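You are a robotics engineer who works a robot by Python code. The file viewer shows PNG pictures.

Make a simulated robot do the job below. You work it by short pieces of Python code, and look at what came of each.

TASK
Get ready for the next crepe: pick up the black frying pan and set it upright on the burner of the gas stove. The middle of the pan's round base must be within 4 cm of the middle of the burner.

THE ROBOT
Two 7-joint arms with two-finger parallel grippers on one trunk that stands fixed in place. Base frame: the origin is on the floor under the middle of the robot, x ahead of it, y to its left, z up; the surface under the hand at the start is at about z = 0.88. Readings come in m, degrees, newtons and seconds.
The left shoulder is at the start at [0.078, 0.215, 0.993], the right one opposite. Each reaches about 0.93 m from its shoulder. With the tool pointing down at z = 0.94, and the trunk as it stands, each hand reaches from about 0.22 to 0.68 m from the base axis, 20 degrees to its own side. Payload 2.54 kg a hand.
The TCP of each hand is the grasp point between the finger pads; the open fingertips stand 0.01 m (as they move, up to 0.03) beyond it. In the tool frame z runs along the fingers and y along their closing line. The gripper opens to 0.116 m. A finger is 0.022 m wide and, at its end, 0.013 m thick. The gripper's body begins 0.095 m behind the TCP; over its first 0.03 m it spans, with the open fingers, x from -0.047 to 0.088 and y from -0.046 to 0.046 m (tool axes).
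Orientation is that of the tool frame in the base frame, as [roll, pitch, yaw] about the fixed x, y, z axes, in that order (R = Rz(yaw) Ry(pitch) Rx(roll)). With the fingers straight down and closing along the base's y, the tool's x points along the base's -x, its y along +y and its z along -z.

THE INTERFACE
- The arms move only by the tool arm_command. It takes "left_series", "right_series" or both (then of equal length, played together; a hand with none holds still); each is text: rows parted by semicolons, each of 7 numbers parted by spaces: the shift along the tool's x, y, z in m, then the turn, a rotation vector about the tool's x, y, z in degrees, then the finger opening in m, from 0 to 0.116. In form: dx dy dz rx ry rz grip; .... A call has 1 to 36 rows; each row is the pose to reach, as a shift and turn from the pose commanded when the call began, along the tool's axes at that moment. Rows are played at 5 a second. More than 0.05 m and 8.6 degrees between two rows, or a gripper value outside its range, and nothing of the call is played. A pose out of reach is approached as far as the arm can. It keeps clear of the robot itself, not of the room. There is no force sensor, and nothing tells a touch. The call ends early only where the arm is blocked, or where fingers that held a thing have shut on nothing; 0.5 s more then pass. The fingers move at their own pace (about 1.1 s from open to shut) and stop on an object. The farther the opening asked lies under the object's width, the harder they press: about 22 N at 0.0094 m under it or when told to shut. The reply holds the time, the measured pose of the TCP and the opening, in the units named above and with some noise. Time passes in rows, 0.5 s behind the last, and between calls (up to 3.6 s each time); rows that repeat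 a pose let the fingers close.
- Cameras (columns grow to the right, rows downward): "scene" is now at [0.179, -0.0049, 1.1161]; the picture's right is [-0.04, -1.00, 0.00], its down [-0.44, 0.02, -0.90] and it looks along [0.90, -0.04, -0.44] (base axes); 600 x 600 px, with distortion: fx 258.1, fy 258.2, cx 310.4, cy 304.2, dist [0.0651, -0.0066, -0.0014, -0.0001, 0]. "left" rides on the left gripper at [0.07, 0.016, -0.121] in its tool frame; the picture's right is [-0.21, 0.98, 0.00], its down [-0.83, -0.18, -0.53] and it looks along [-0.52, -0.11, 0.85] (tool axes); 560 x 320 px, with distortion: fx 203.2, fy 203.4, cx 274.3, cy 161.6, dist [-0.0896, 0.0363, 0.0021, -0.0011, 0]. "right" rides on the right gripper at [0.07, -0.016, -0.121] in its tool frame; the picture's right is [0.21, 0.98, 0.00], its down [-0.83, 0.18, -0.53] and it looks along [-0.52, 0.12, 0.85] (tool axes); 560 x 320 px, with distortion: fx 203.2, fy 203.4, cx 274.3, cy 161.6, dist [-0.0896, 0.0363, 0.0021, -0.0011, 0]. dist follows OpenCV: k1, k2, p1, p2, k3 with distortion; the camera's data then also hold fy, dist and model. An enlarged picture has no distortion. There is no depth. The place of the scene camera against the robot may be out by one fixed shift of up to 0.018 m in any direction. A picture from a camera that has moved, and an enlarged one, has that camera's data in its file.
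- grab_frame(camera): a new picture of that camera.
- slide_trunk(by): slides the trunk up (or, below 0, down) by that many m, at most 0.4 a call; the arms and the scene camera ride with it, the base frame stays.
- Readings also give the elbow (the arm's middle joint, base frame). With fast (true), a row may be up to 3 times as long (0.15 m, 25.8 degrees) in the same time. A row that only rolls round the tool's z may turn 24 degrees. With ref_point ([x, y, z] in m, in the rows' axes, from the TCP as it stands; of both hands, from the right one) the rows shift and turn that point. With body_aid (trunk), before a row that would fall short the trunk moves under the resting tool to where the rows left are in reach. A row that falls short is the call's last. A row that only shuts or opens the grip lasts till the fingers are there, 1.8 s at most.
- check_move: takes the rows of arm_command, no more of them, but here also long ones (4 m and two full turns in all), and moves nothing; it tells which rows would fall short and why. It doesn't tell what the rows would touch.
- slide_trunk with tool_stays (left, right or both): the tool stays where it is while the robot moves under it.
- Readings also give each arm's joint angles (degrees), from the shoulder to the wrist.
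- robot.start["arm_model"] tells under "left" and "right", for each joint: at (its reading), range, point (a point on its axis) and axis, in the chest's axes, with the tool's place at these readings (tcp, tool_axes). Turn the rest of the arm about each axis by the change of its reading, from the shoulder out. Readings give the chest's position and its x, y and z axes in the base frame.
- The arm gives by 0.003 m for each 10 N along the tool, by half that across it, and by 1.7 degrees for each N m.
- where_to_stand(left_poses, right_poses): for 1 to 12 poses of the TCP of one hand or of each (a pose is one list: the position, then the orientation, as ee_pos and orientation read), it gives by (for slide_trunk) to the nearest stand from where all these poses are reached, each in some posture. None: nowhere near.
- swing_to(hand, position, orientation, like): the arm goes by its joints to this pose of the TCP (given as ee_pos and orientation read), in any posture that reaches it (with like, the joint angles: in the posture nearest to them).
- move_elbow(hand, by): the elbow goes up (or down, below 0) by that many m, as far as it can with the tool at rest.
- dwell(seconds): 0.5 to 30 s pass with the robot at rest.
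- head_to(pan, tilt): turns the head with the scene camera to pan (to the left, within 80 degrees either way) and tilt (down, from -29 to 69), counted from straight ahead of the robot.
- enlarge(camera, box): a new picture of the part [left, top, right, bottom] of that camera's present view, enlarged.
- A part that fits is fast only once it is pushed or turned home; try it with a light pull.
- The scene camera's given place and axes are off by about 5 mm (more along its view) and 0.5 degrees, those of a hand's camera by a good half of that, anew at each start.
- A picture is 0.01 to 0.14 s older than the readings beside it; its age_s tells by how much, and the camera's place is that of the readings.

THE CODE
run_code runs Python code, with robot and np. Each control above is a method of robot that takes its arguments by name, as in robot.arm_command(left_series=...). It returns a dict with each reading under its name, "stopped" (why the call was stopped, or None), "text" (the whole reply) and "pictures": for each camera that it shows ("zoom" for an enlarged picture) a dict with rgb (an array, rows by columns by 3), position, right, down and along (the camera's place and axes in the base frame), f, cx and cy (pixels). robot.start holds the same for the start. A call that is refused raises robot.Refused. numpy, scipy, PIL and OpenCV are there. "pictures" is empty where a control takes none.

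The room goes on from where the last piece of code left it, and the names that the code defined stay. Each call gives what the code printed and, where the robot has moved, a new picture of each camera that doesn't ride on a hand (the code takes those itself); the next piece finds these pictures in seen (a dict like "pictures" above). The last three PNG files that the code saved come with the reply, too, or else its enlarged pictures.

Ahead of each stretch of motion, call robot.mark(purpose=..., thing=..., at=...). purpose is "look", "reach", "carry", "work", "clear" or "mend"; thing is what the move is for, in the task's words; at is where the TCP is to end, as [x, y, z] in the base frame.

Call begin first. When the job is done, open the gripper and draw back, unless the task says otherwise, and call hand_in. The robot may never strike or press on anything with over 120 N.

Request:
begin()

```text
The code runs in /workdir/runs/start0.
clock: 0.0
left_ee_pos: [0.4447, 0.1848, 1.2397]
left_orientation: [180.0, 0.1, 180.0]
left_grip_width: 0.1159
left_joint angles: [165.7, 19.1, -138.3, 64.0, -26.2, 115.2, -152.2]
left_elbow: [0.1728, 0.3168, 1.3147]
right_ee_pos: [0.4668, -0.215, 0.9393]
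right_orientation: [179.9, 0.0, 180.0]
right_grip_width: 0.116
right_joint angles: [-25.7, 139.7, 38.4, 109.9, -48.0, 77.7, -137.1]
right_elbow: [0.2126, -0.4313, 1.2352]
trunk travel left (down, up): [-0.23, 0.059]
chest position: [0.0476, 0.0008, 0.9934]
chest axes: [[1.0, 0.0, 0.0], [0.0, 1.0, 0.0], [0.0, 0.0, 1.0]]
head pan, tilt: [-2.5, 26.3]
at 0 s; pictures: scene
```

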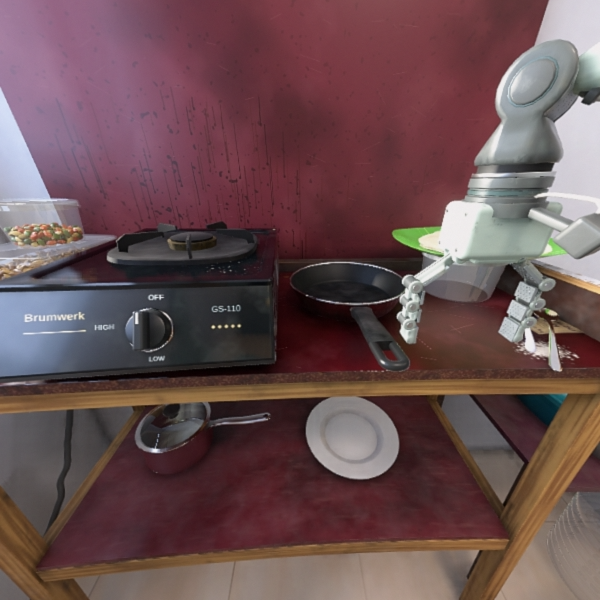

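```python
from PIL import Image
import cv2
print(robot.start.keys())
print(robot.start["arm_model"])
P0=robot.start['pictures']['scene']
print({k:v for k,v in P0.items() if k!='rgb'})
L0=robot.grab_frame(camera='left')['pictures']['left']
R0=robot.grab_frame(camera='right')['pictures']['right']
for n,p in (('L0',L0),('R0',R0)):
    print({k:v for k,v in p.items() if k!='rgb'})
    Image.fromarray(p['rgb']).resize((1120,640),Image.LANCZOS).save(n+'.png')
Z0=robot.enlarge(camera='scene',box=[270,230,430,390])['pictures']['zoom']
print({k:v for k,v in Z0.items() if k!='rgb'},Z0['rgb'].shape)
Image.fromarray(Z0['rgb']).save('Z0.png')
```

```text
dict_keys(['stopped', 'text', 'clock', 'left_ee_pos', 'left_orientation', 'left_grip_width', 'left_joint angles', 'left_elbow', 'right_ee_pos', 'right_orientation', 'right_grip_width', 'right_joint angles', 'right_elbow', 'trunk travel left (down, up)', 'chest position', 'chest axes', 'head pan, tilt', 'pictures', 'arm_model'])
{'left': {'at': [165.73, 19.06, -138.3, 63.99, -26.24, 115.16, -152.2], 'range': [[-66.0, 170.0], [-23.0, 147.0], [-147.0, 147.0], [2.0, 144.0], [-164.0, 164.0], [-115.0, 115.0], [-172.0, 172.0]], 'point': [[0.03, 0.1506, 0.0], [0.03, 0.215, 0.0], [0.0545, 0.2493, 0.0962], [0.1271, 0.3167, 0.3211], [0.2115, 0.2822, 0.3837], [0.3966, 0.1846, 0.4821], [0.3966, 0.1846, 0.4271]], 'axis': [[0.0, -1.0, 0.0], [-0.9692, 0.0, 0.2464], [-0.2329, -0.3265, -0.9161], [0.5847, 0.7057, -0.4002], [-0.8005, 0.422, -0.4255], [0.4664, 0.8846, -0.0001], [-0.0003, 0.0003, 1.0]], 'slides': [False, False, False, False, False, False, False], 'tcp': [0.3967, 0.1845, 0.2471], 'tool_axes': [[-1.0, 0.0001, -0.0003], [0.0001, 1.0, -0.0003], [0.0003, -0.0003, -1.0]]}, 'right': {'at': [-25.66, 139.67, 38.35, 109.86, -47.97, 77.73, -137.14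], 'range': [[-66.0, 170.0], [-23.0, 147.0], [-147.0, 147.0], [2.0, 144.0], [-164.0, 164.0], [-115.0, 115.0], [-172.0, 172.0]], 'point': [[0.03, -0.1506, 0.0], [0.03, -0.215, 0.0], [0.0647, -0.283, 0.0721], [0.1632, -0.4321, 0.2409], [0.2533, -0.3687, 0.2309], [0.4189, -0.215, 0.1818], [0.4189, -0.215, 0.1268]], 'axis': [[0.0, -1.0, 0.0], [-0.9014, 0.0, 0.433], [0.3301, -0.6472, 0.6871], [-0.3395, 0.5978, 0.7262], [0.7163, 0.6647, -0.2123], [-0.6802, 0.7331, 0.0004], [-0.0001, 0.0005, -1.0]], 'slides': [False, False, False, False, False, False, False], 'tcp': [0.4189, -0.2149, -0.0532], 'tool_axes': [[-1.0, 0.0, 0.0001], [0.0, 1.0, 0.0005], [-0.0001, 0.0005, -1.0]]}}
{'position': array([ 0.179 , -0.0049,  1.1161]), 'right': array([-0.0439, -0.999 ,  0.    ]), 'down': array([-0.4424,  0.0194, -0.8966]), 'along': array([ 0.8958, -0.0393, -0.4428]), 'f': 258.1, 'cx': 310.4, 'cy': 304.2, 'fy': 258.2, 'dist': array([ 0.0651, -0.0066, -0.0014, -0.0001,  0.    ]), 'model': 'radial', 'age_s': 0.05}
{'position': array([0.3731, 0.2007, 1.3621]), 'right': array([ 2.138e-01,  9.769e-01, -8.000e-04]), 'down': array([ 0.8257, -0.1802,  0.5346]), 'along': array([ 0.522 , -0.115 , -0.8452]), 'f': 203.2, 'cx': 274.3, 'cy': 161.6, 'fy': 203.4, 'dist': array([-0.0896,  0.0363,  0.0021, -0.0011,  0.    ]), 'model': 'radial', 'age_s': 0.044}
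{'position': array([ 0.3965, -0.229 ,  1.0616]), 'right': array([-0.2147,  0.9767, -0.0013]), 'down': array([0.8261, 0.1823, 0.5332]), 'along': array([ 0.521 ,  0.1134, -0.846 ]), 'f': 203.2, 'cx': 274.3, 'cy': 161.6, 'fy': 203.4, 'dist': array([-0.0896,  0.0363,  0.0021, -0.0011,  0.    ]), 'model': 'radial', 'age_s': 0.024}
{'position': array([ 0.179 , -0.0049,  1.1161]), 'right': array([-0.0439, -0.999 ,  0.    ]), 'down': array([-0.4424,  0.0194, -0.8966]), 'along': array([ 0.8958, -0.0393, -0.4428]), 'f': 975.3, 'cx': 153.0, 'cy': 278.0, 'age_s': 0.05} (600, 600, 3)
at 0 s; pictures: L0.png, R0.png, Z0.png
```

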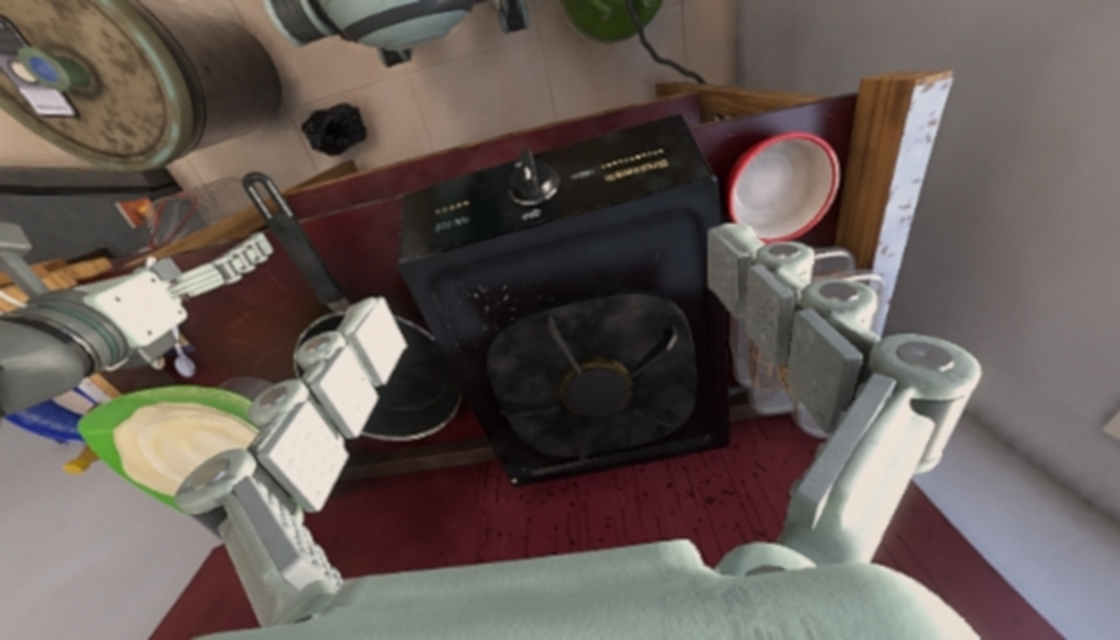

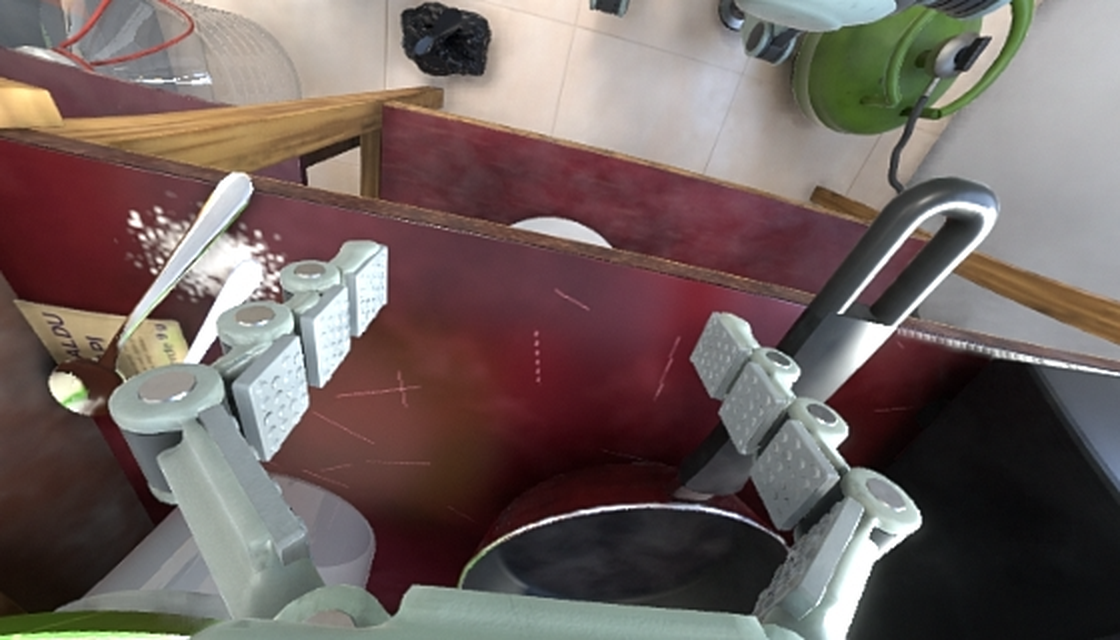

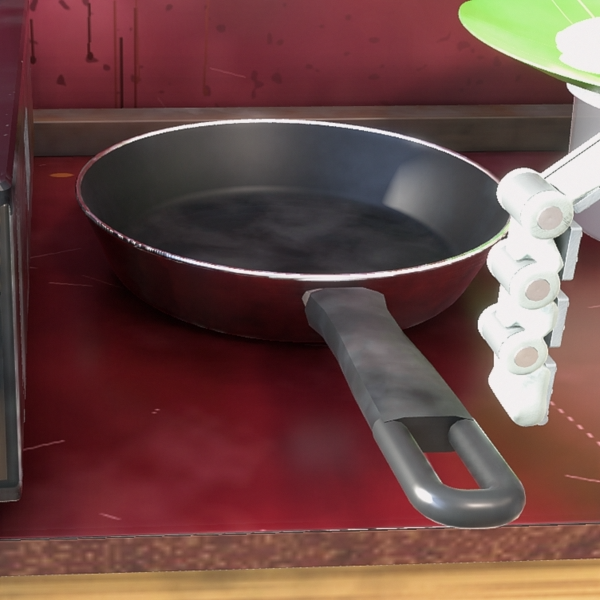

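```python
Z1=robot.enlarge(camera='scene',box=[100,170,280,350])['pictures']['zoom']
Image.fromarray(Z1['rgb']).resize((1200,1200),Image.LANCZOS).save('Z1.png')
ZL1=robot.enlarge(camera='left',box=[230,130,370,250])['pictures']['zoom']
print({k:v for k,v in ZL1.items() if k!='rgb'},ZL1['rgb'].shape)
def gam(a,g=0.55): return (255*(a/255.)**g).astype(np.uint8)
Image.fromarray(gam(ZL1['rgb'])).resize((ZL1['rgb'].shape[1]*2,ZL1['rgb'].shape[0]*2),Image.LANCZOS).save('ZL1.png')
ZL2=robot.enlarge(camera='left',box=[105,75,255,235])['pictures']['zoom']
print({k:v for k,v in ZL2.items() if k!='rgb'},ZL2['rgb'].shape)
Image.fromarray(gam(ZL2['rgb'])).resize((ZL2['rgb'].shape[1]*2,ZL2['rgb'].shape[0]*2),Image.LANCZOS).save('ZL2.png')
```

```text
{'position': array([0.3731, 0.2007, 1.3621]), 'right': array([ 2.138e-01,  9.769e-01, -8.000e-04]), 'down': array([ 0.8257, -0.1802,  0.5346]), 'along': array([ 0.522 , -0.115 , -0.8452]), 'f': 523.8, 'cx': 210.4, 'cy': 83.5, 'age_s': 0.044} (318, 560, 3)
{'position': array([0.3731, 0.2007, 1.3621]), 'right': array([ 2.138e-01,  9.769e-01, -8.000e-04]), 'down': array([ 0.8257, -0.1802,  0.5346]), 'along': array([ 0.522 , -0.115 , -0.8452]), 'f': 384.0, 'cx': 466.8, 'cy': 173.3, 'age_s': 0.044} (318, 560, 3)
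at 0 s; pictures: Z1.png, ZL1.png, ZL2.png
```

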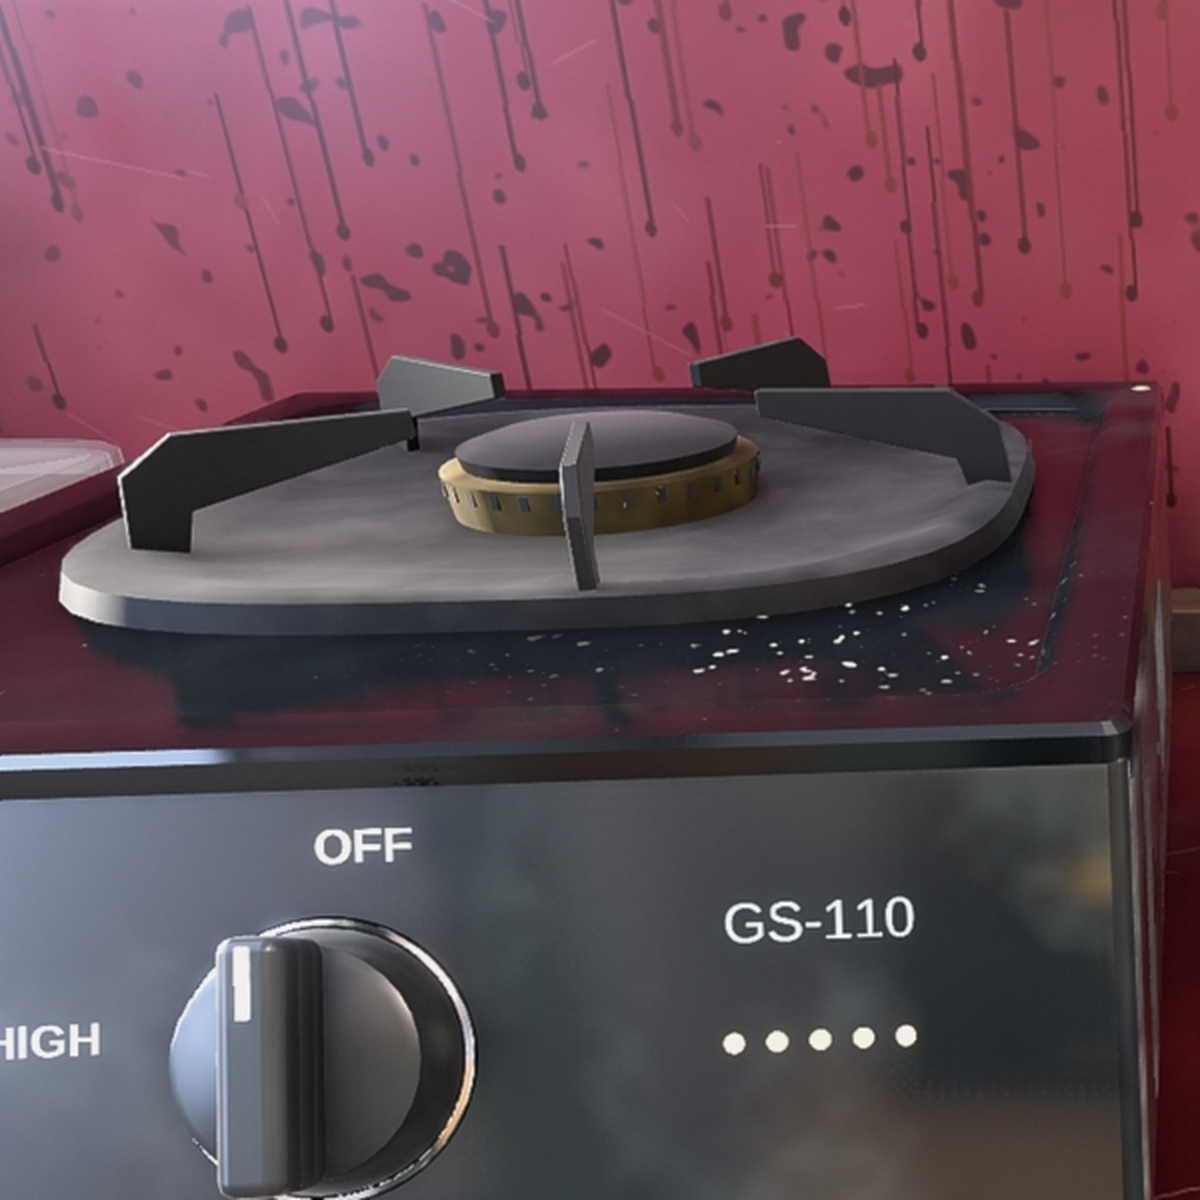

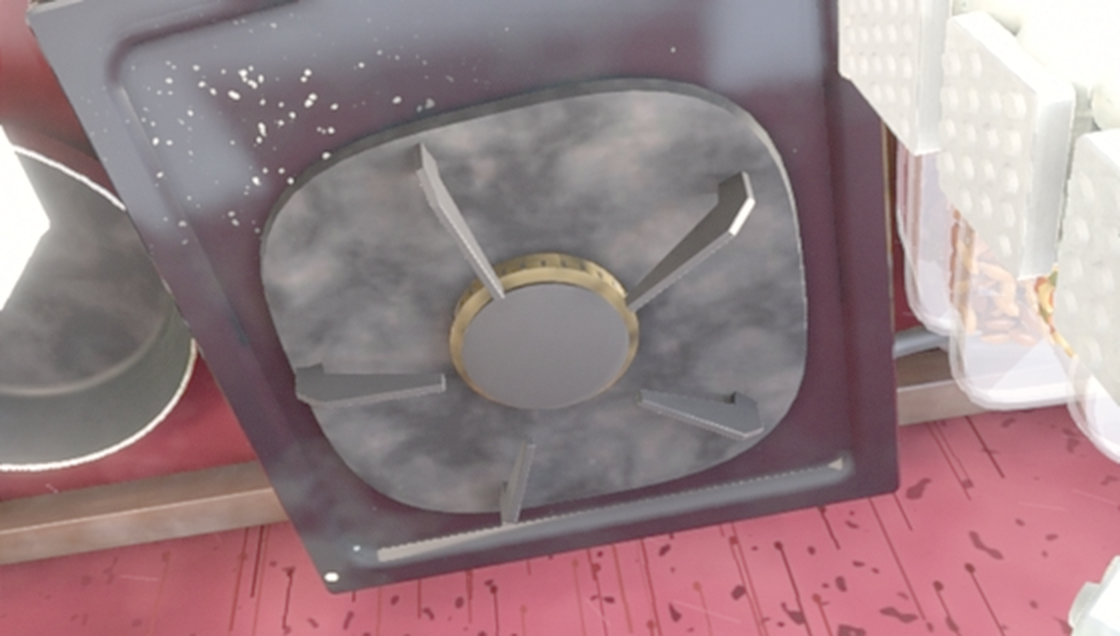

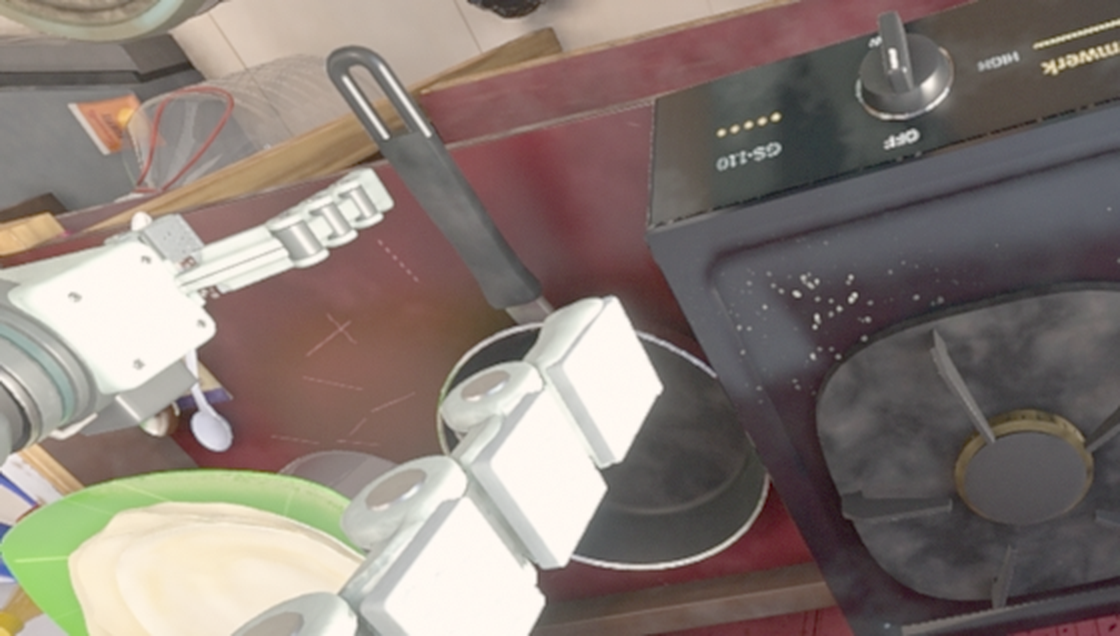

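```python
def ray(p,u,v,s=1):
    u=(u+0.5)/s-0.5; v=(v+0.5)/s-0.5
    if 'dist' in p:
        K=np.array([[p['f'],0,p['cx']],[0,p['fy'],p['cy']],[0,0,1]])
        x,y=cv2.undistortPoints(np.array([[[u,v]]],float),K,np.array(p['dist']))[0,0]
    else:
        x=(u-p['cx'])/p['f']; y=(v-p['cy'])/p['f']
    d=x*p['right']+y*p['down']+p['along']
    return np.array(p['position']),d/np.linalg.norm(d)
def proj(p,X,s=1):
    X=np.atleast_2d(X)-p['position']
    c=np.stack([X@p['right'],X@p['down'],X@p['along']],1)
    if 'dist' in p:
        K=np.array([[p['f'],0,p['cx']],[0,p['fy'],p['cy']],[0,0,1]])
        uv=cv2.projectPoints(c,np.zeros(3),np.zeros(3),K,np.array(p['dist']))[0][:,0]
    else:
        uv=c[:,:2]/c[:,2:]*p['f']+[p['cx'],p['cy']]
    return (uv+0.5)*s-0.5
def tri(*rs):
    A=np.zeros((3,3));b=np.zeros(3)
    for o,d in rs:
        M=np.eye(3)-np.outer(d,d);A+=M;b+=M@o
    X=np.linalg.solve(A,b)
    return X.round(4),[round(float(np.linalg.norm(np.cross(X-o,d))),4) for o,d in rs]
def onz(r,z):
    o,d=r; return o+d*(z-o[2])/d[2]
pairs={'cap':((596,438),(544,345)),
'prongA inner':((581,423),(501,295)),
'prongA outer':((571,463),(424,171)),
'prongB inner':((409,411),(633,307)),
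'prongB outer':((168,433),(735,232)),
'prongC inner':((497,374),(642,403)),
'prongC outer':((396,357),(744,438)),
'prongD inner':((697,363),(528,445)),
'prongD outer':((797,338),(510,522)),
'prongE inner':((757,391),(443,387)),
'prongE outer':((948,390),(312,403)),
'corner back':((1141,388),(332,577)),
}
for k,(a,b) in pairs.items(): print(k,tri(ray(Z1,*a,2),ray(ZL1,*b,2)))
print('dots',tri(ray(Z1,734,1043,2),ray(ZL2,776,117,2)),tri(ray(Z1,906,1035,2),ray(ZL2,721,133,2)))
ZR1=robot.enlarge(camera='right',box=[310,75,520,265])['pictures']['zoom']
print({k:v for k,v in ZR1.items() if k!='rgb'},ZR1['rgb'].shape)
Image.fromarray(gam(ZR1['rgb'],.7)).resize((1120,636),Image.LANCZOS).save('ZR1.png')
ZL3=robot.enlarge(camera='left',box=[110,80,190,165])['pictures']['zoom']
Image.fromarray(gam(ZL3['rgb'],.7)).resize((1120,636),Image.LANCZOS).save('ZL3.png')
Image.fromarray(gam(Z0['rgb'],.7)).resize((1200,1200),Image.LANCZOS).save('Z0.png')
```

```text
cap (array([0.685 , 0.1905, 1.0153]), [0.0049, 0.0049])
prongA inner (array([0.6439, 0.1777, 1.0273]), [0.0045, 0.0045])
prongA outer (array([0.5786, 0.1579, 1.03  ]), [0.002, 0.002])
prongB inner (array([0.6622, 0.2293, 1.0269]), [0.0042, 0.0042])
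prongB outer (array([0.6314, 0.2728, 1.0278]), [0.0049, 0.0049])
prongC inner (array([0.7164, 0.2278, 1.0275]), [0.0049, 0.0049])
prongC outer (array([0.7475, 0.2704, 1.0275]), [0.0051, 0.0051])
prongD inner (array([0.7312, 0.1748, 1.028 ]), [0.0048, 0.0048])
prongD outer (array([0.7814, 0.158 , 1.0276]), [0.0048, 0.0048])
prongE inner (array([0.6882, 0.1449, 1.0276]), [0.0052, 0.0052])
prongE outer (array([0.6821, 0.0895, 1.0297]), [0.0068, 0.0068])
corner back (array([0.8387, 0.0527, 1.0005]), [0.0045, 0.0045])
dots (array([0.4642, 0.0986, 0.9499]), [0.0061, 0.0061]) (array([0.4661, 0.0674, 0.9499]), [0.0063, 0.0063])
{'position': array([ 0.3965, -0.229 ,  1.0616]), 'right': array([-0.2147,  0.9767, -0.0013]), 'down': array([0.8261, 0.1823, 0.5332]), 'along': array([ 0.521 ,  0.1134, -0.846 ]), 'f': 323.5, 'cx': 76.5, 'cy': 145.9, 'age_s': 0.024} (318, 560, 3)
at 0 s; pictures: ZR1.png, ZL3.png, Z0.png
```

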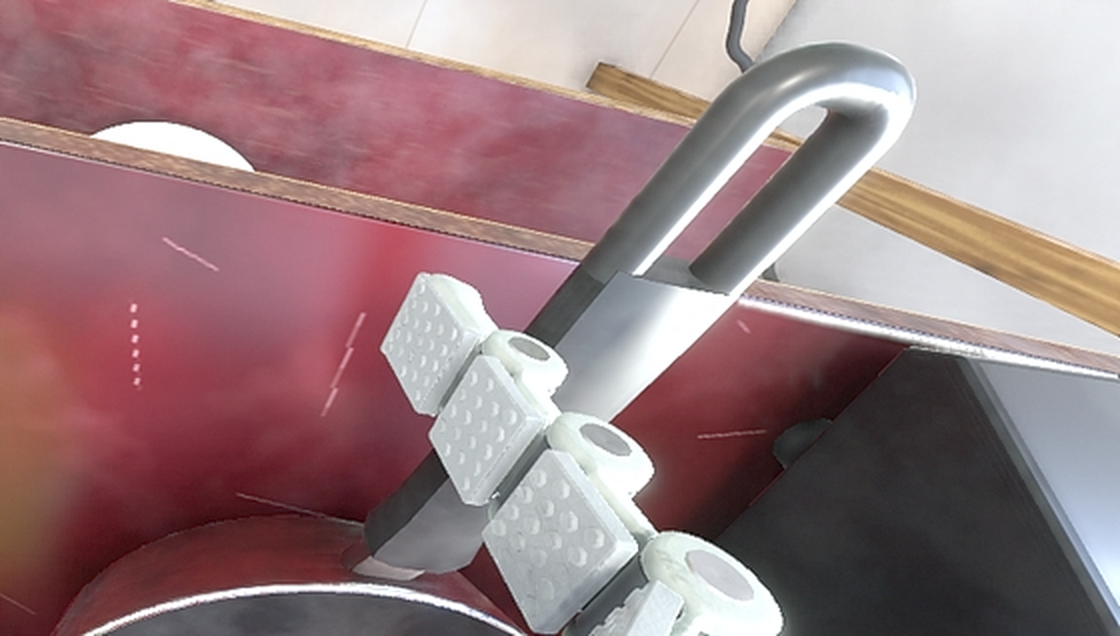

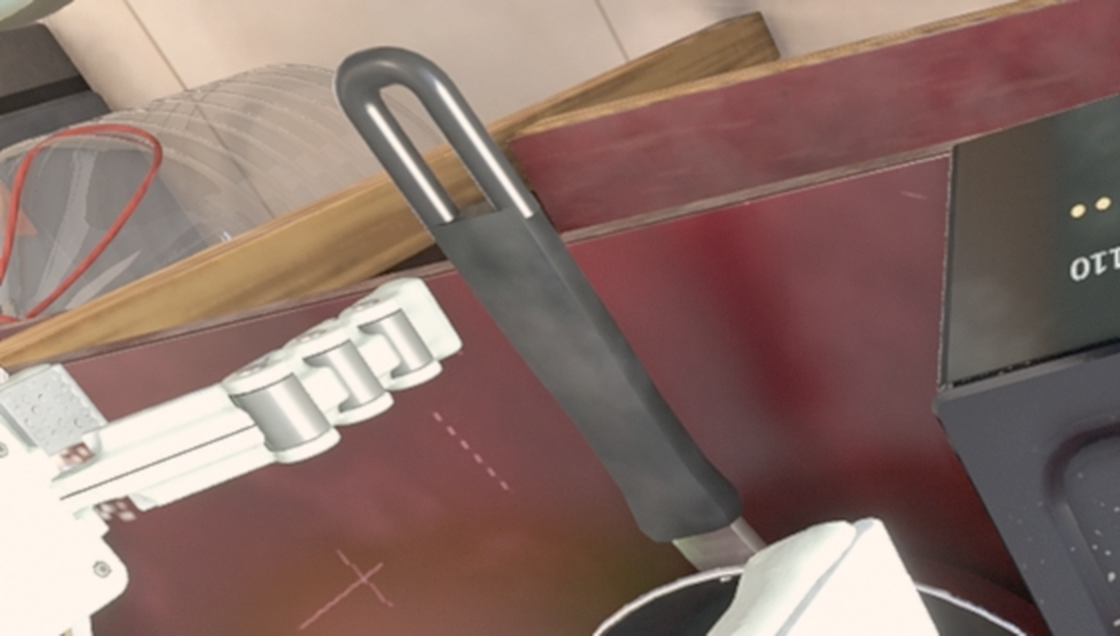

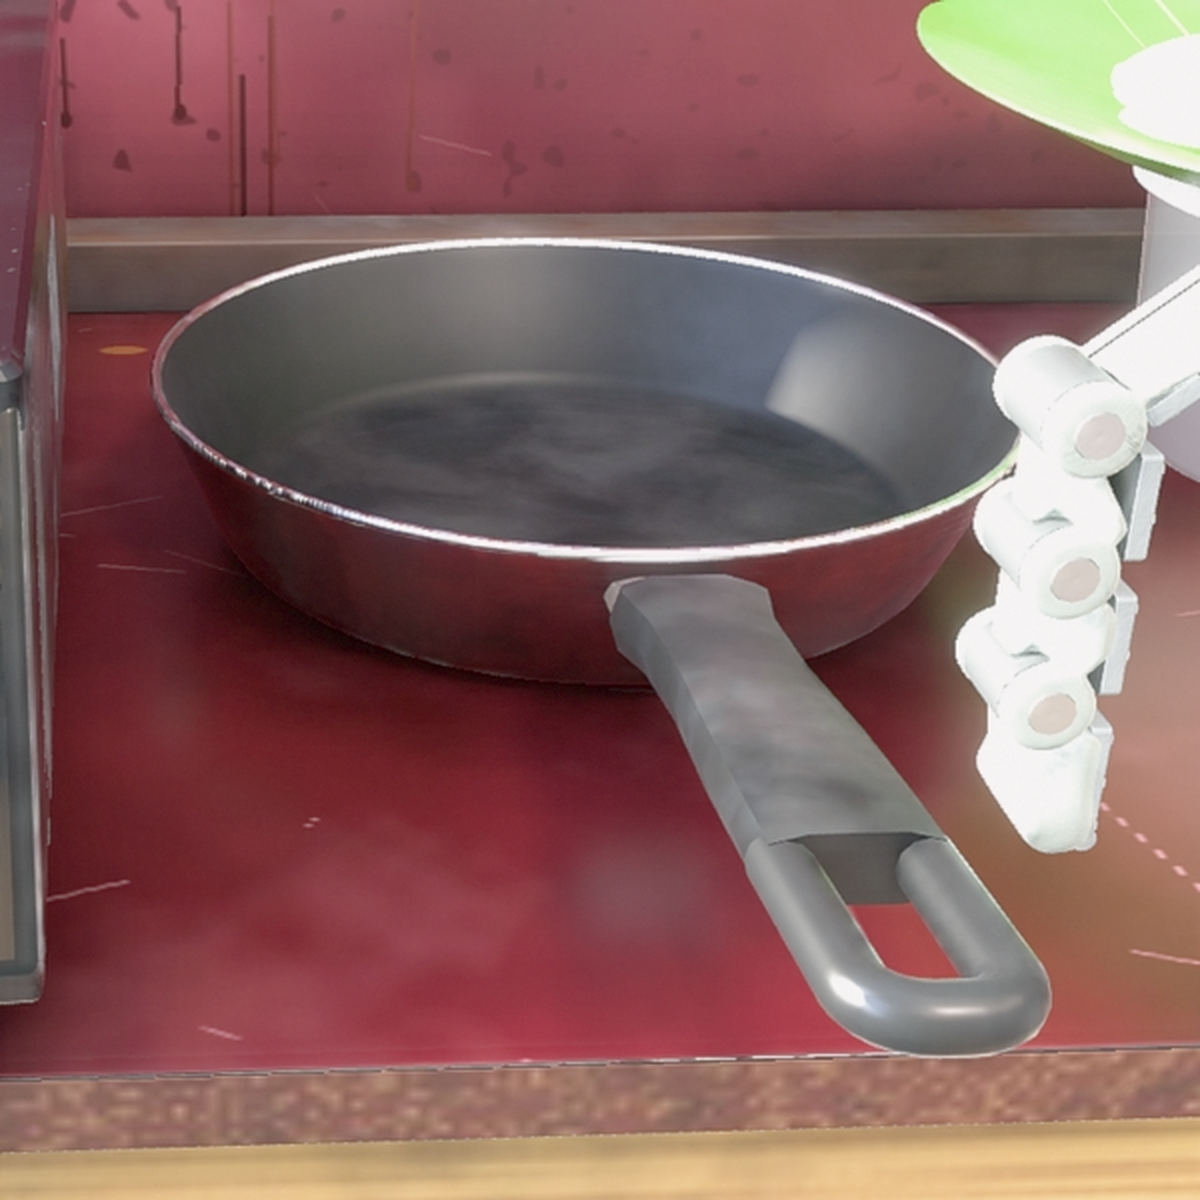

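```python
from scipy.optimize import least_squares
from scipy.spatial.transform import Rotation as Rot
cams={'Z0':(Z0,'s'),'Z1':(Z1,'s'),'ZL1':(ZL1,'l'),'ZL2':(ZL2,'l'),'ZL3':(ZL3,'l'),'ZR1':(ZR1,'r'),'R0':(R0,'r'),'L0':(L0,'l'),'P0':(P0,'s')}
obs={k:[('Z1',a),('ZL1',b)] for k,(a,b) in pairs.items() if k not in('prongA outer','prongE outer')}
obs['d1']=[('Z1',(734,1043)),('ZL2',(776,117))]
obs['d5']=[('Z1',(906,1035)),('ZL2',(721,133)),('ZL3',(1077,211))]
obs['dash0']=[('ZR1',(134,307)),('ZL3',(438,416))]
obs['dash1']=[('ZR1',(138,386)),('ZL3',(506,489))]
obs['cross']=[('R0',(403,390)),('ZL3',(364,581))]
obs['scr']=[('Z0',(220,1033)),('ZL3',(912,194)),('ZR1',(743,327))]
obs['scr2']=[('Z0',(128,882)),('ZR1',(698,437))]
obs['hend']=[('Z0',(855,833)),('ZL3',(476,215)),('ZR1',(680,285))]
obs['hstart']=[('Z0',(684,575)),('ZL3',(694,536))]
names=list(obs)
def adj(p,c):
    R=Rot.from_rotvec(c[3:]).as_matrix();q=dict(p)
    q['position']=p['position']+c[:3]
    for k in('right','down','along'):q[k]=R@p[k]
    return q
X0=np.array([tri(*[ray(cams[c][0],*uv,2) for c,uv in obs[n]])[0] for n in names])
rim={'Z0':[(155,378),(200,310),(300,268),(420,246),(540,241),(660,248),(780,268),(900,304),(985,352),(1005,463),(900,521),(780,547),(660,554),(540,550),(420,532),(300,498),(200,446)],
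'ZL2':[(440,418),(460,364),(520,327),(680,351),(715,375),(767,490),(740,534),(690,561),(640,567),(590,563)],
'ZR1':[(100,629),(200,597),(300,587),(400,595),(500,624)],
'R0':[(465,575),(520,527),(650,506),(760,528)]}
def res(x):
    C={'s':x[0:6],'l':x[6:12],'r':x[12:18]}
    r=list(x[0:3]/0.011)+list(x[3:6]/np.radians(.5))
    for i in(6,12): r+=list(x[i:i+3]/0.003)+list(x[i+3:i+6]/np.radians(.3))
    X=x[22:].reshape(-1,3)
    for n,Xi in zip(names,X):
        for c,uv in obs[n]:
            p=adj(cams[c][0],C[cams[c][1]]); r+=list((proj(p,Xi,2)[0]-uv)/3)
    for c,l in rim.items():
        p=adj(cams[c][0],C[cams[c][1]])
        for uv in l:
            Q=onz(ray(p,*uv,2),x[20]); r.append((np.linalg.norm(Q[:2]-x[18:20])-x[21])/0.0015)
    return np.array(r)
s=least_squares(res,np.r_[np.zeros(18),0.66,-0.09,0.93,0.1,X0.ravel()])
np.set_printoptions(suppress=True,precision=4)
x=s.x;print(s.cost,x[:18].reshape(3,6),'rim',x[18:22])
for n,X in zip(names,x[22:].reshape(-1,3)):print(n,X)
C={'s':x[0:6],'l':x[6:12],'r':x[12:18]}
A={k:adj(p,C[c]) for k,(p,c) in cams.items()}
print('loop end',tri(ray(A['Z0'],950,1018,2),ray(A['ZL3'],380,66,2),ray(A['ZR1'],860,74,2)))
```

```text
9.510238048570422 [[ 0.0095 -0.0075  0.003  -0.0056 -0.0011  0.0019]
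 [ 0.0026 -0.      0.0008  0.0051 -0.0013 -0.001 ]
 [-0.0033  0.0006 -0.001  -0.0039  0.0025  0.0039]] rim [ 0.6853 -0.1091  0.9308  0.1157]
cap [0.6928 0.1877 1.0155]
prongA inner [0.6514 0.1746 1.0277]
prongB inner [0.6704 0.2266 1.0271]
prongB outer [0.6396 0.2707 1.028 ]
prongC inner [0.7249 0.2254 1.0276]
prongC outer [0.7567 0.2687 1.0274]
prongD inner [0.7392 0.1719 1.0283]
prongD outer [0.7896 0.1551 1.0279]
prongE inner [0.6955 0.1419 1.0279]
corner back [0.8455 0.0493 1.0016]
d1 [0.4706 0.0955 0.9506]
d5 [0.4722 0.0642 0.9509]
dash0 [ 0.5085 -0.2101  0.8837]
dash1 [ 0.5401 -0.202   0.8847]
cross [ 0.5641 -0.2779  0.8846]
scr [ 0.4714 -0.0099  0.8826]
scr2 [0.5196 0.0091 0.882 ]
hend [ 0.4371 -0.1088  0.9472]
hstart [ 0.5533 -0.1088  0.9338]
loop end (array([ 0.3934, -0.1083,  0.9485]), [0.0009, 0.0008, 0.0006])
at 0 s; pictures: none, as the robot has not moved
```

```python
Z2=robot.enlarge(camera='scene',box=[380,150,600,370])['pictures']['zoom']
Image.fromarray(Z2['rgb']).resize((1200,1200),Image.LANCZOS).save('Z2.png')
Z3=robot.enlarge(camera='scene',box=[335,295,420,380])['pictures']['zoom']
Image.fromarray(gam(Z3['rgb'],.8)).resize((1200,1200),Image.LANCZOS).save('Z3.png')
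ZL4=robot.enlarge(camera='left',box=[125,103,185,160])['pictures']['zoom']
Image.fromarray(gam(ZL4['rgb'],.8)).resize((1680,954),Image.LANCZOS).save('ZL4.png')
A['Z2']=adj(Z2,C['s']);A['Z3']=adj(Z3,C['s']);A['ZL4']=adj(ZL4,C['l'])
```

```text
at 0 s; pictures: Z2.png, Z3.png, ZL4.png
```

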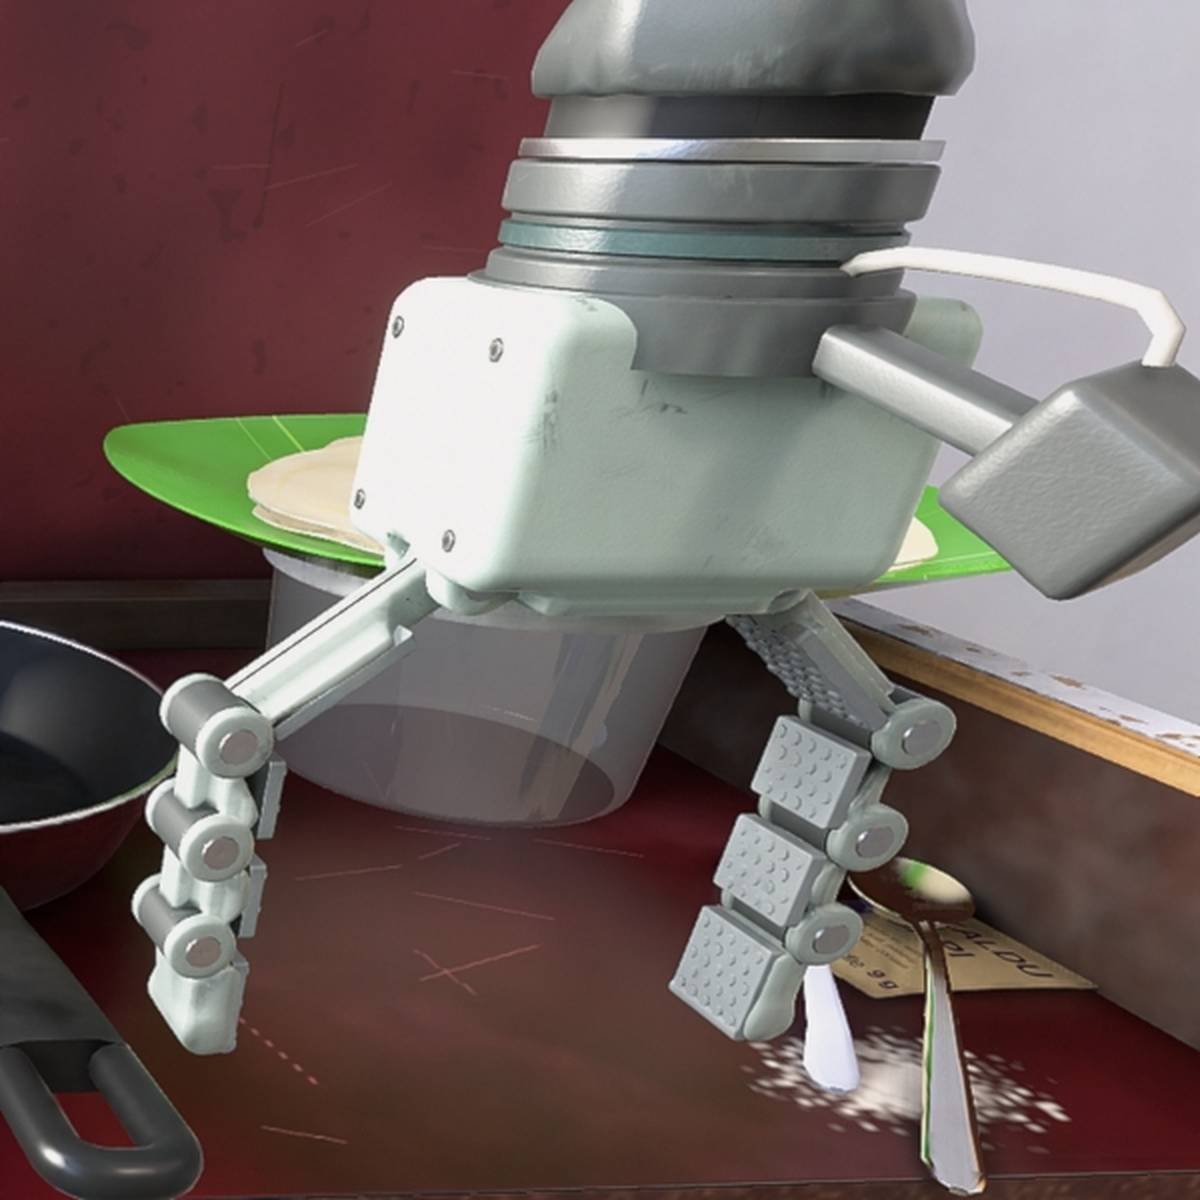

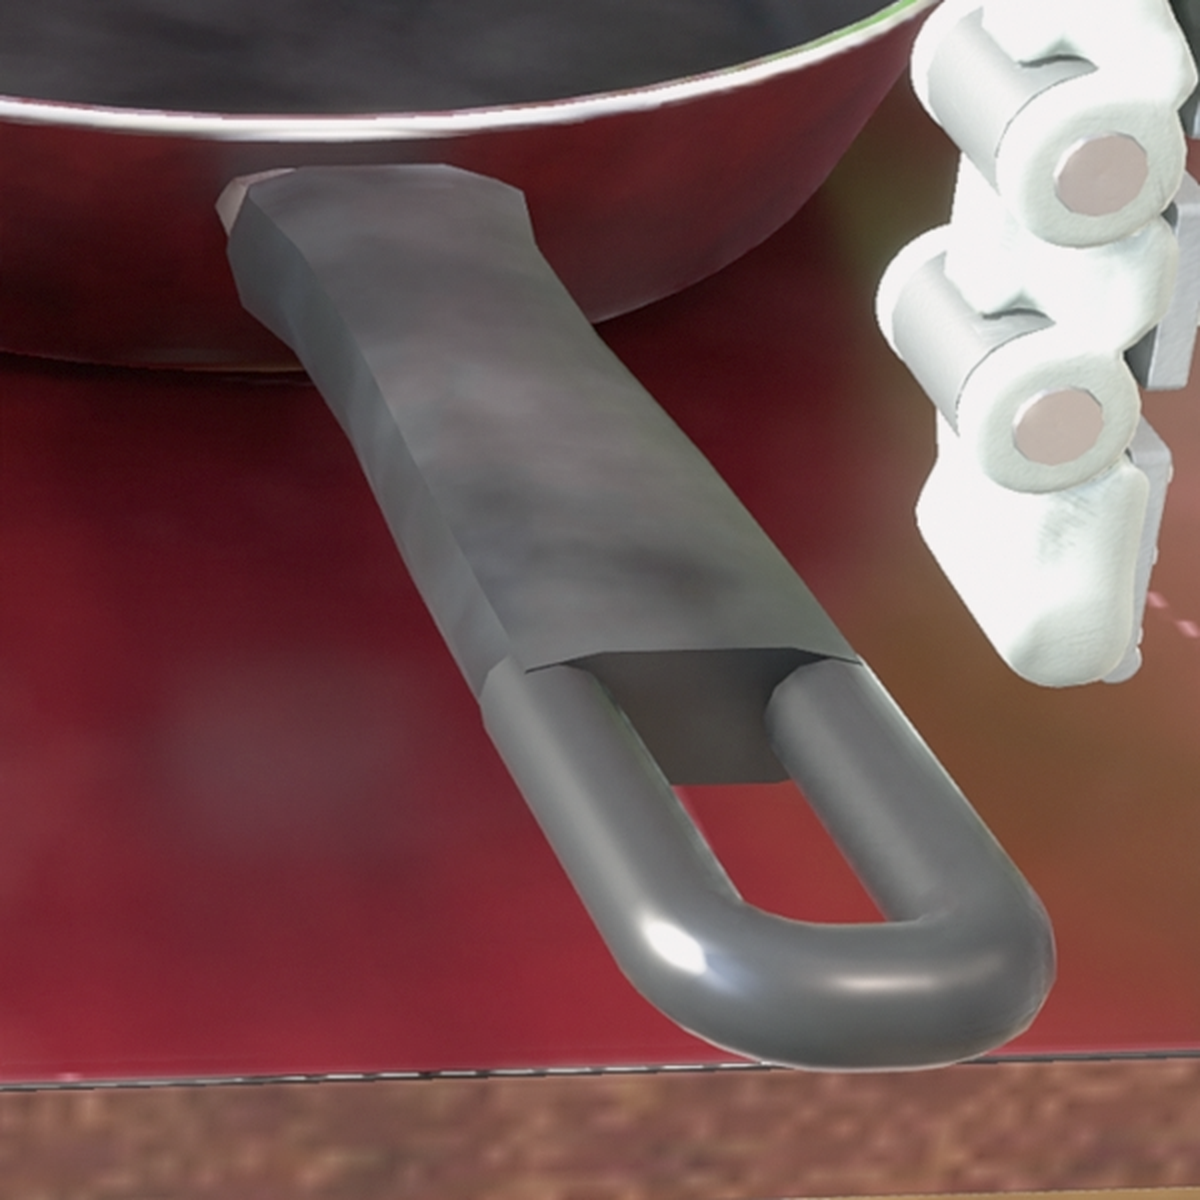

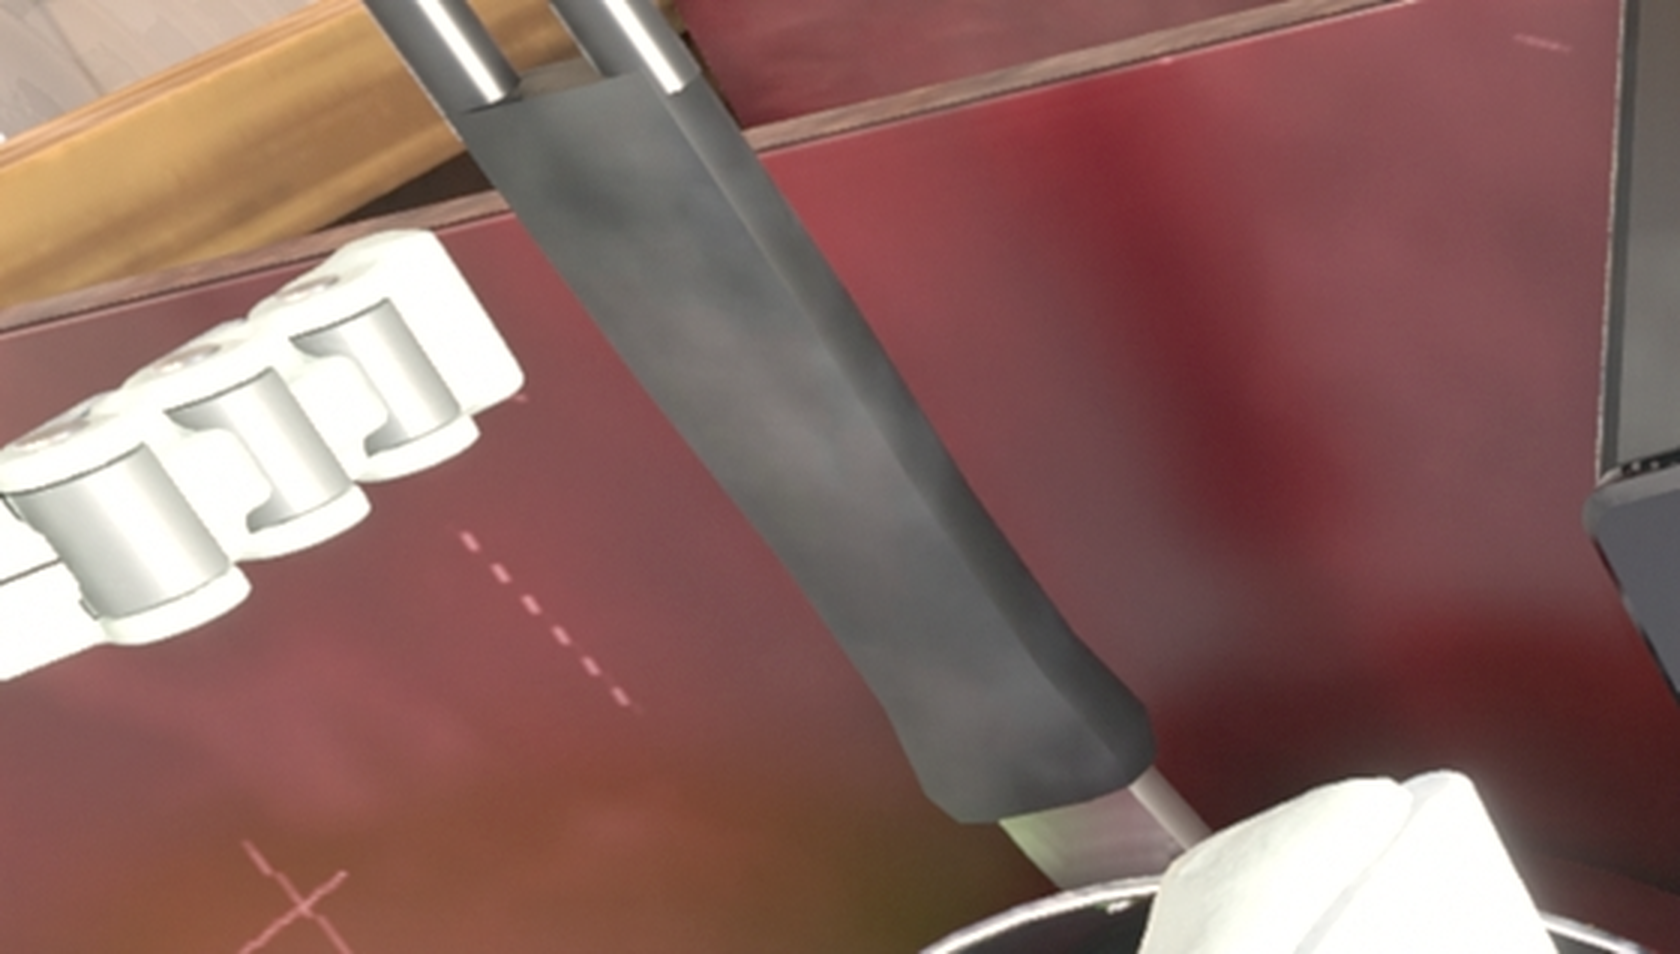

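```python
def ony(r,y):
    o,d=r; return o+d*(y-o[1])/d[1]
def onx(r,x_):
    o,d=r; return o+d*(x_-o[0])/d[0]
def dense(l,n=40):
    l=np.array(l,float);return np.concatenate([np.linspace(a,b,n) for a,b in zip(l[:-1],l[1:])])
for S,Lc in (([(250,188),(305,257),(362,350),(420,480),(512,650)],[(1118,772),(1030,660),(930,505),(840,365),(740,215),(662,95)]),
             ([(523,192),(537,246),(615,358),(700,452),(860,660)],[(925,792),(875,685),(780,555),(670,420),(560,275),(455,122)])):
    for uv in S:
        c=[tri(ray(A['Z3'],*uv,2),ray(A['ZL4'],*w,3)) for w in dense(Lc)]
        print(min(c,key=lambda t:t[1][0]))
    print()
for uv in [(690,650),(730,783),(482,705),(512,660),(862,662)]: print(onx(ray(A['Z3'],*uv,2),0.437))
print('pads')
for uv in [(668,987),(738,1037),(703,906),(775,952),(714,882),(785,927),(742,815),(815,857),(752,783),(828,823),(780,716),(856,752)]:
    print(ony(ray(A['Z2'],*uv,2),-0.215-0.058)-[0.4668,-0.215,0.9393])
print('body')
for uv in [(360,498),(448,540),(397,325),(496,349),(352,525),(490,585)]:
    print(ony(ray(A['Z2'],*uv,2),-0.215+0.046)-[0.4668,-0.215,0.9393])
print('green plate tip', tri(ray(A['Z2'],105,445,2),ray(A['ZL2'],400,600,2)))
for z in (0.99,1.0,1.01,1.02):
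    print(z,[onz(ray(A['Z2'],*uv,2),z)[:2] for uv in [(105,445),(150,492),(260,540),(250,416)]],[onz(ray(A['ZL2'],*uv,2),z)[:2] for uv in [(200,470),(340,495),(2,545)]])
print('stove corner',tri(ray(A['Z1'],1125,728,2),ray(A['ZL3'],938,405,2)))
```

```text
(array([ 0.5107, -0.086 ,  0.953 ]), [0.0, 0.0])
(array([ 0.517 , -0.0938,  0.9417]), [0.0, 0.0])
(array([ 0.5041, -0.0972,  0.938 ]), [0.0, 0.0])
(array([ 0.4623, -0.0924,  0.9487]), [0.0, 0.0])
(array([ 0.4426, -0.0964,  0.9443]), [0.0004, 0.0004])

(array([ 0.5442, -0.1241,  0.9348]), [0.0, 0.0])
(array([ 0.5301, -0.1219,  0.9356]), [0.0, 0.0])
(array([ 0.534 , -0.1336,  0.9195]), [0.0002, 0.0002])
(array([ 0.5447, -0.1486,  0.9005]), [0.0, 0.0])
(array([ 0.5583, -0.1778,  0.8618]), [0.0, 0.0])

[ 0.437  -0.1091  0.9475]
[ 0.437  -0.1143  0.934 ]
[ 0.437  -0.0923  0.9424]
[ 0.437  -0.0943  0.9469]
[ 0.437  -0.1237  0.946 ]
pads
[ 0.0095 -0.058  -0.0067]
[-0.0138 -0.058  -0.0055]
[ 0.0081 -0.058   0.0166]
[-0.0144 -0.058   0.0174]
[ 0.0076 -0.058   0.0233]
[-0.0144 -0.058   0.0238]
[ 0.0069 -0.058   0.0409]
[-0.0147 -0.058   0.0412]
[ 0.0074 -0.058   0.0487]
[-0.0145 -0.058   0.0492]
[ 0.0067 -0.058   0.0651]
[-0.0144 -0.058   0.0654]
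body
[0.0091 0.046  0.1129]
[-0.0243  0.046   0.1129]
[0.0096 0.046  0.1463]
[-0.0243  0.046   0.1463]
[0.0099 0.046  0.1072]
[-0.0398  0.046   0.109 ]
green plate tip (array([ 0.6858, -0.1983,  1.0314]), [0.0129, 0.0129])
0.99 [array([ 0.8499, -0.2478]), array([ 0.7552, -0.235 ]), array([ 0.6803, -0.2477]), array([ 0.9229, -0.3462])] [array([ 0.5952, -0.3237]), array([ 0.6336, -0.2505]), array([ 0.6241, -0.5024])]
1.0 [array([ 0.7987, -0.2296]), array([ 0.7113, -0.2178]), array([ 0.6422, -0.2295]), array([ 0.866 , -0.3203])] [array([ 0.5894, -0.3096]), array([ 0.6267, -0.2384]), array([ 0.6175, -0.4835])]
1.01 [array([ 0.7474, -0.2113]), array([ 0.6674, -0.2005]), array([ 0.6041, -0.2112]), array([ 0.8091, -0.2945])] [array([ 0.5835, -0.2956]), array([ 0.6198, -0.2263]), array([ 0.6108, -0.4647])]
1.02 [array([ 0.6962, -0.1931]), array([ 0.6234, -0.1833]), array([ 0.566, -0.193]), array([ 0.7522, -0.2686])] [array([ 0.5776, -0.2815]), array([ 0.6129, -0.2142]), array([ 0.6041, -0.4458])]
stove corner (array([0.5031, 0.0237, 0.9995]), [0.0, 0.0])
at 0 s; pictures: none, as the robot has not moved
```

```python
ZL5=robot.enlarge(camera='left',box=[30,170,200,280])['pictures']['zoom']
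A['ZL5']=adj(ZL5,C['l'])
Image.fromarray(gam(ZL5['rgb'],.9)).resize((1680,954),Image.LANCZOS).save('ZL5.png')
Z4=robot.enlarge(camera='scene',box=[380,205,470,295])['pictures']['zoom']
A['Z4']=adj(Z4,C['s'])
Image.fromarray(Z4['rgb']).resize((1200,1200),Image.LANCZOS).save('Z4.png')
ZR2=robot.enlarge(camera='right',box=[0,220,200,320])['pictures']['zoom']
A['ZR2']=adj(ZR2,C['r'])
Image.fromarray(ZR2['rgb']).resize((1120,636),Image.LANCZOS).save('ZR2.png')
```

```text
at 0 s; pictures: ZL5.png, Z4.png, ZR2.png
```

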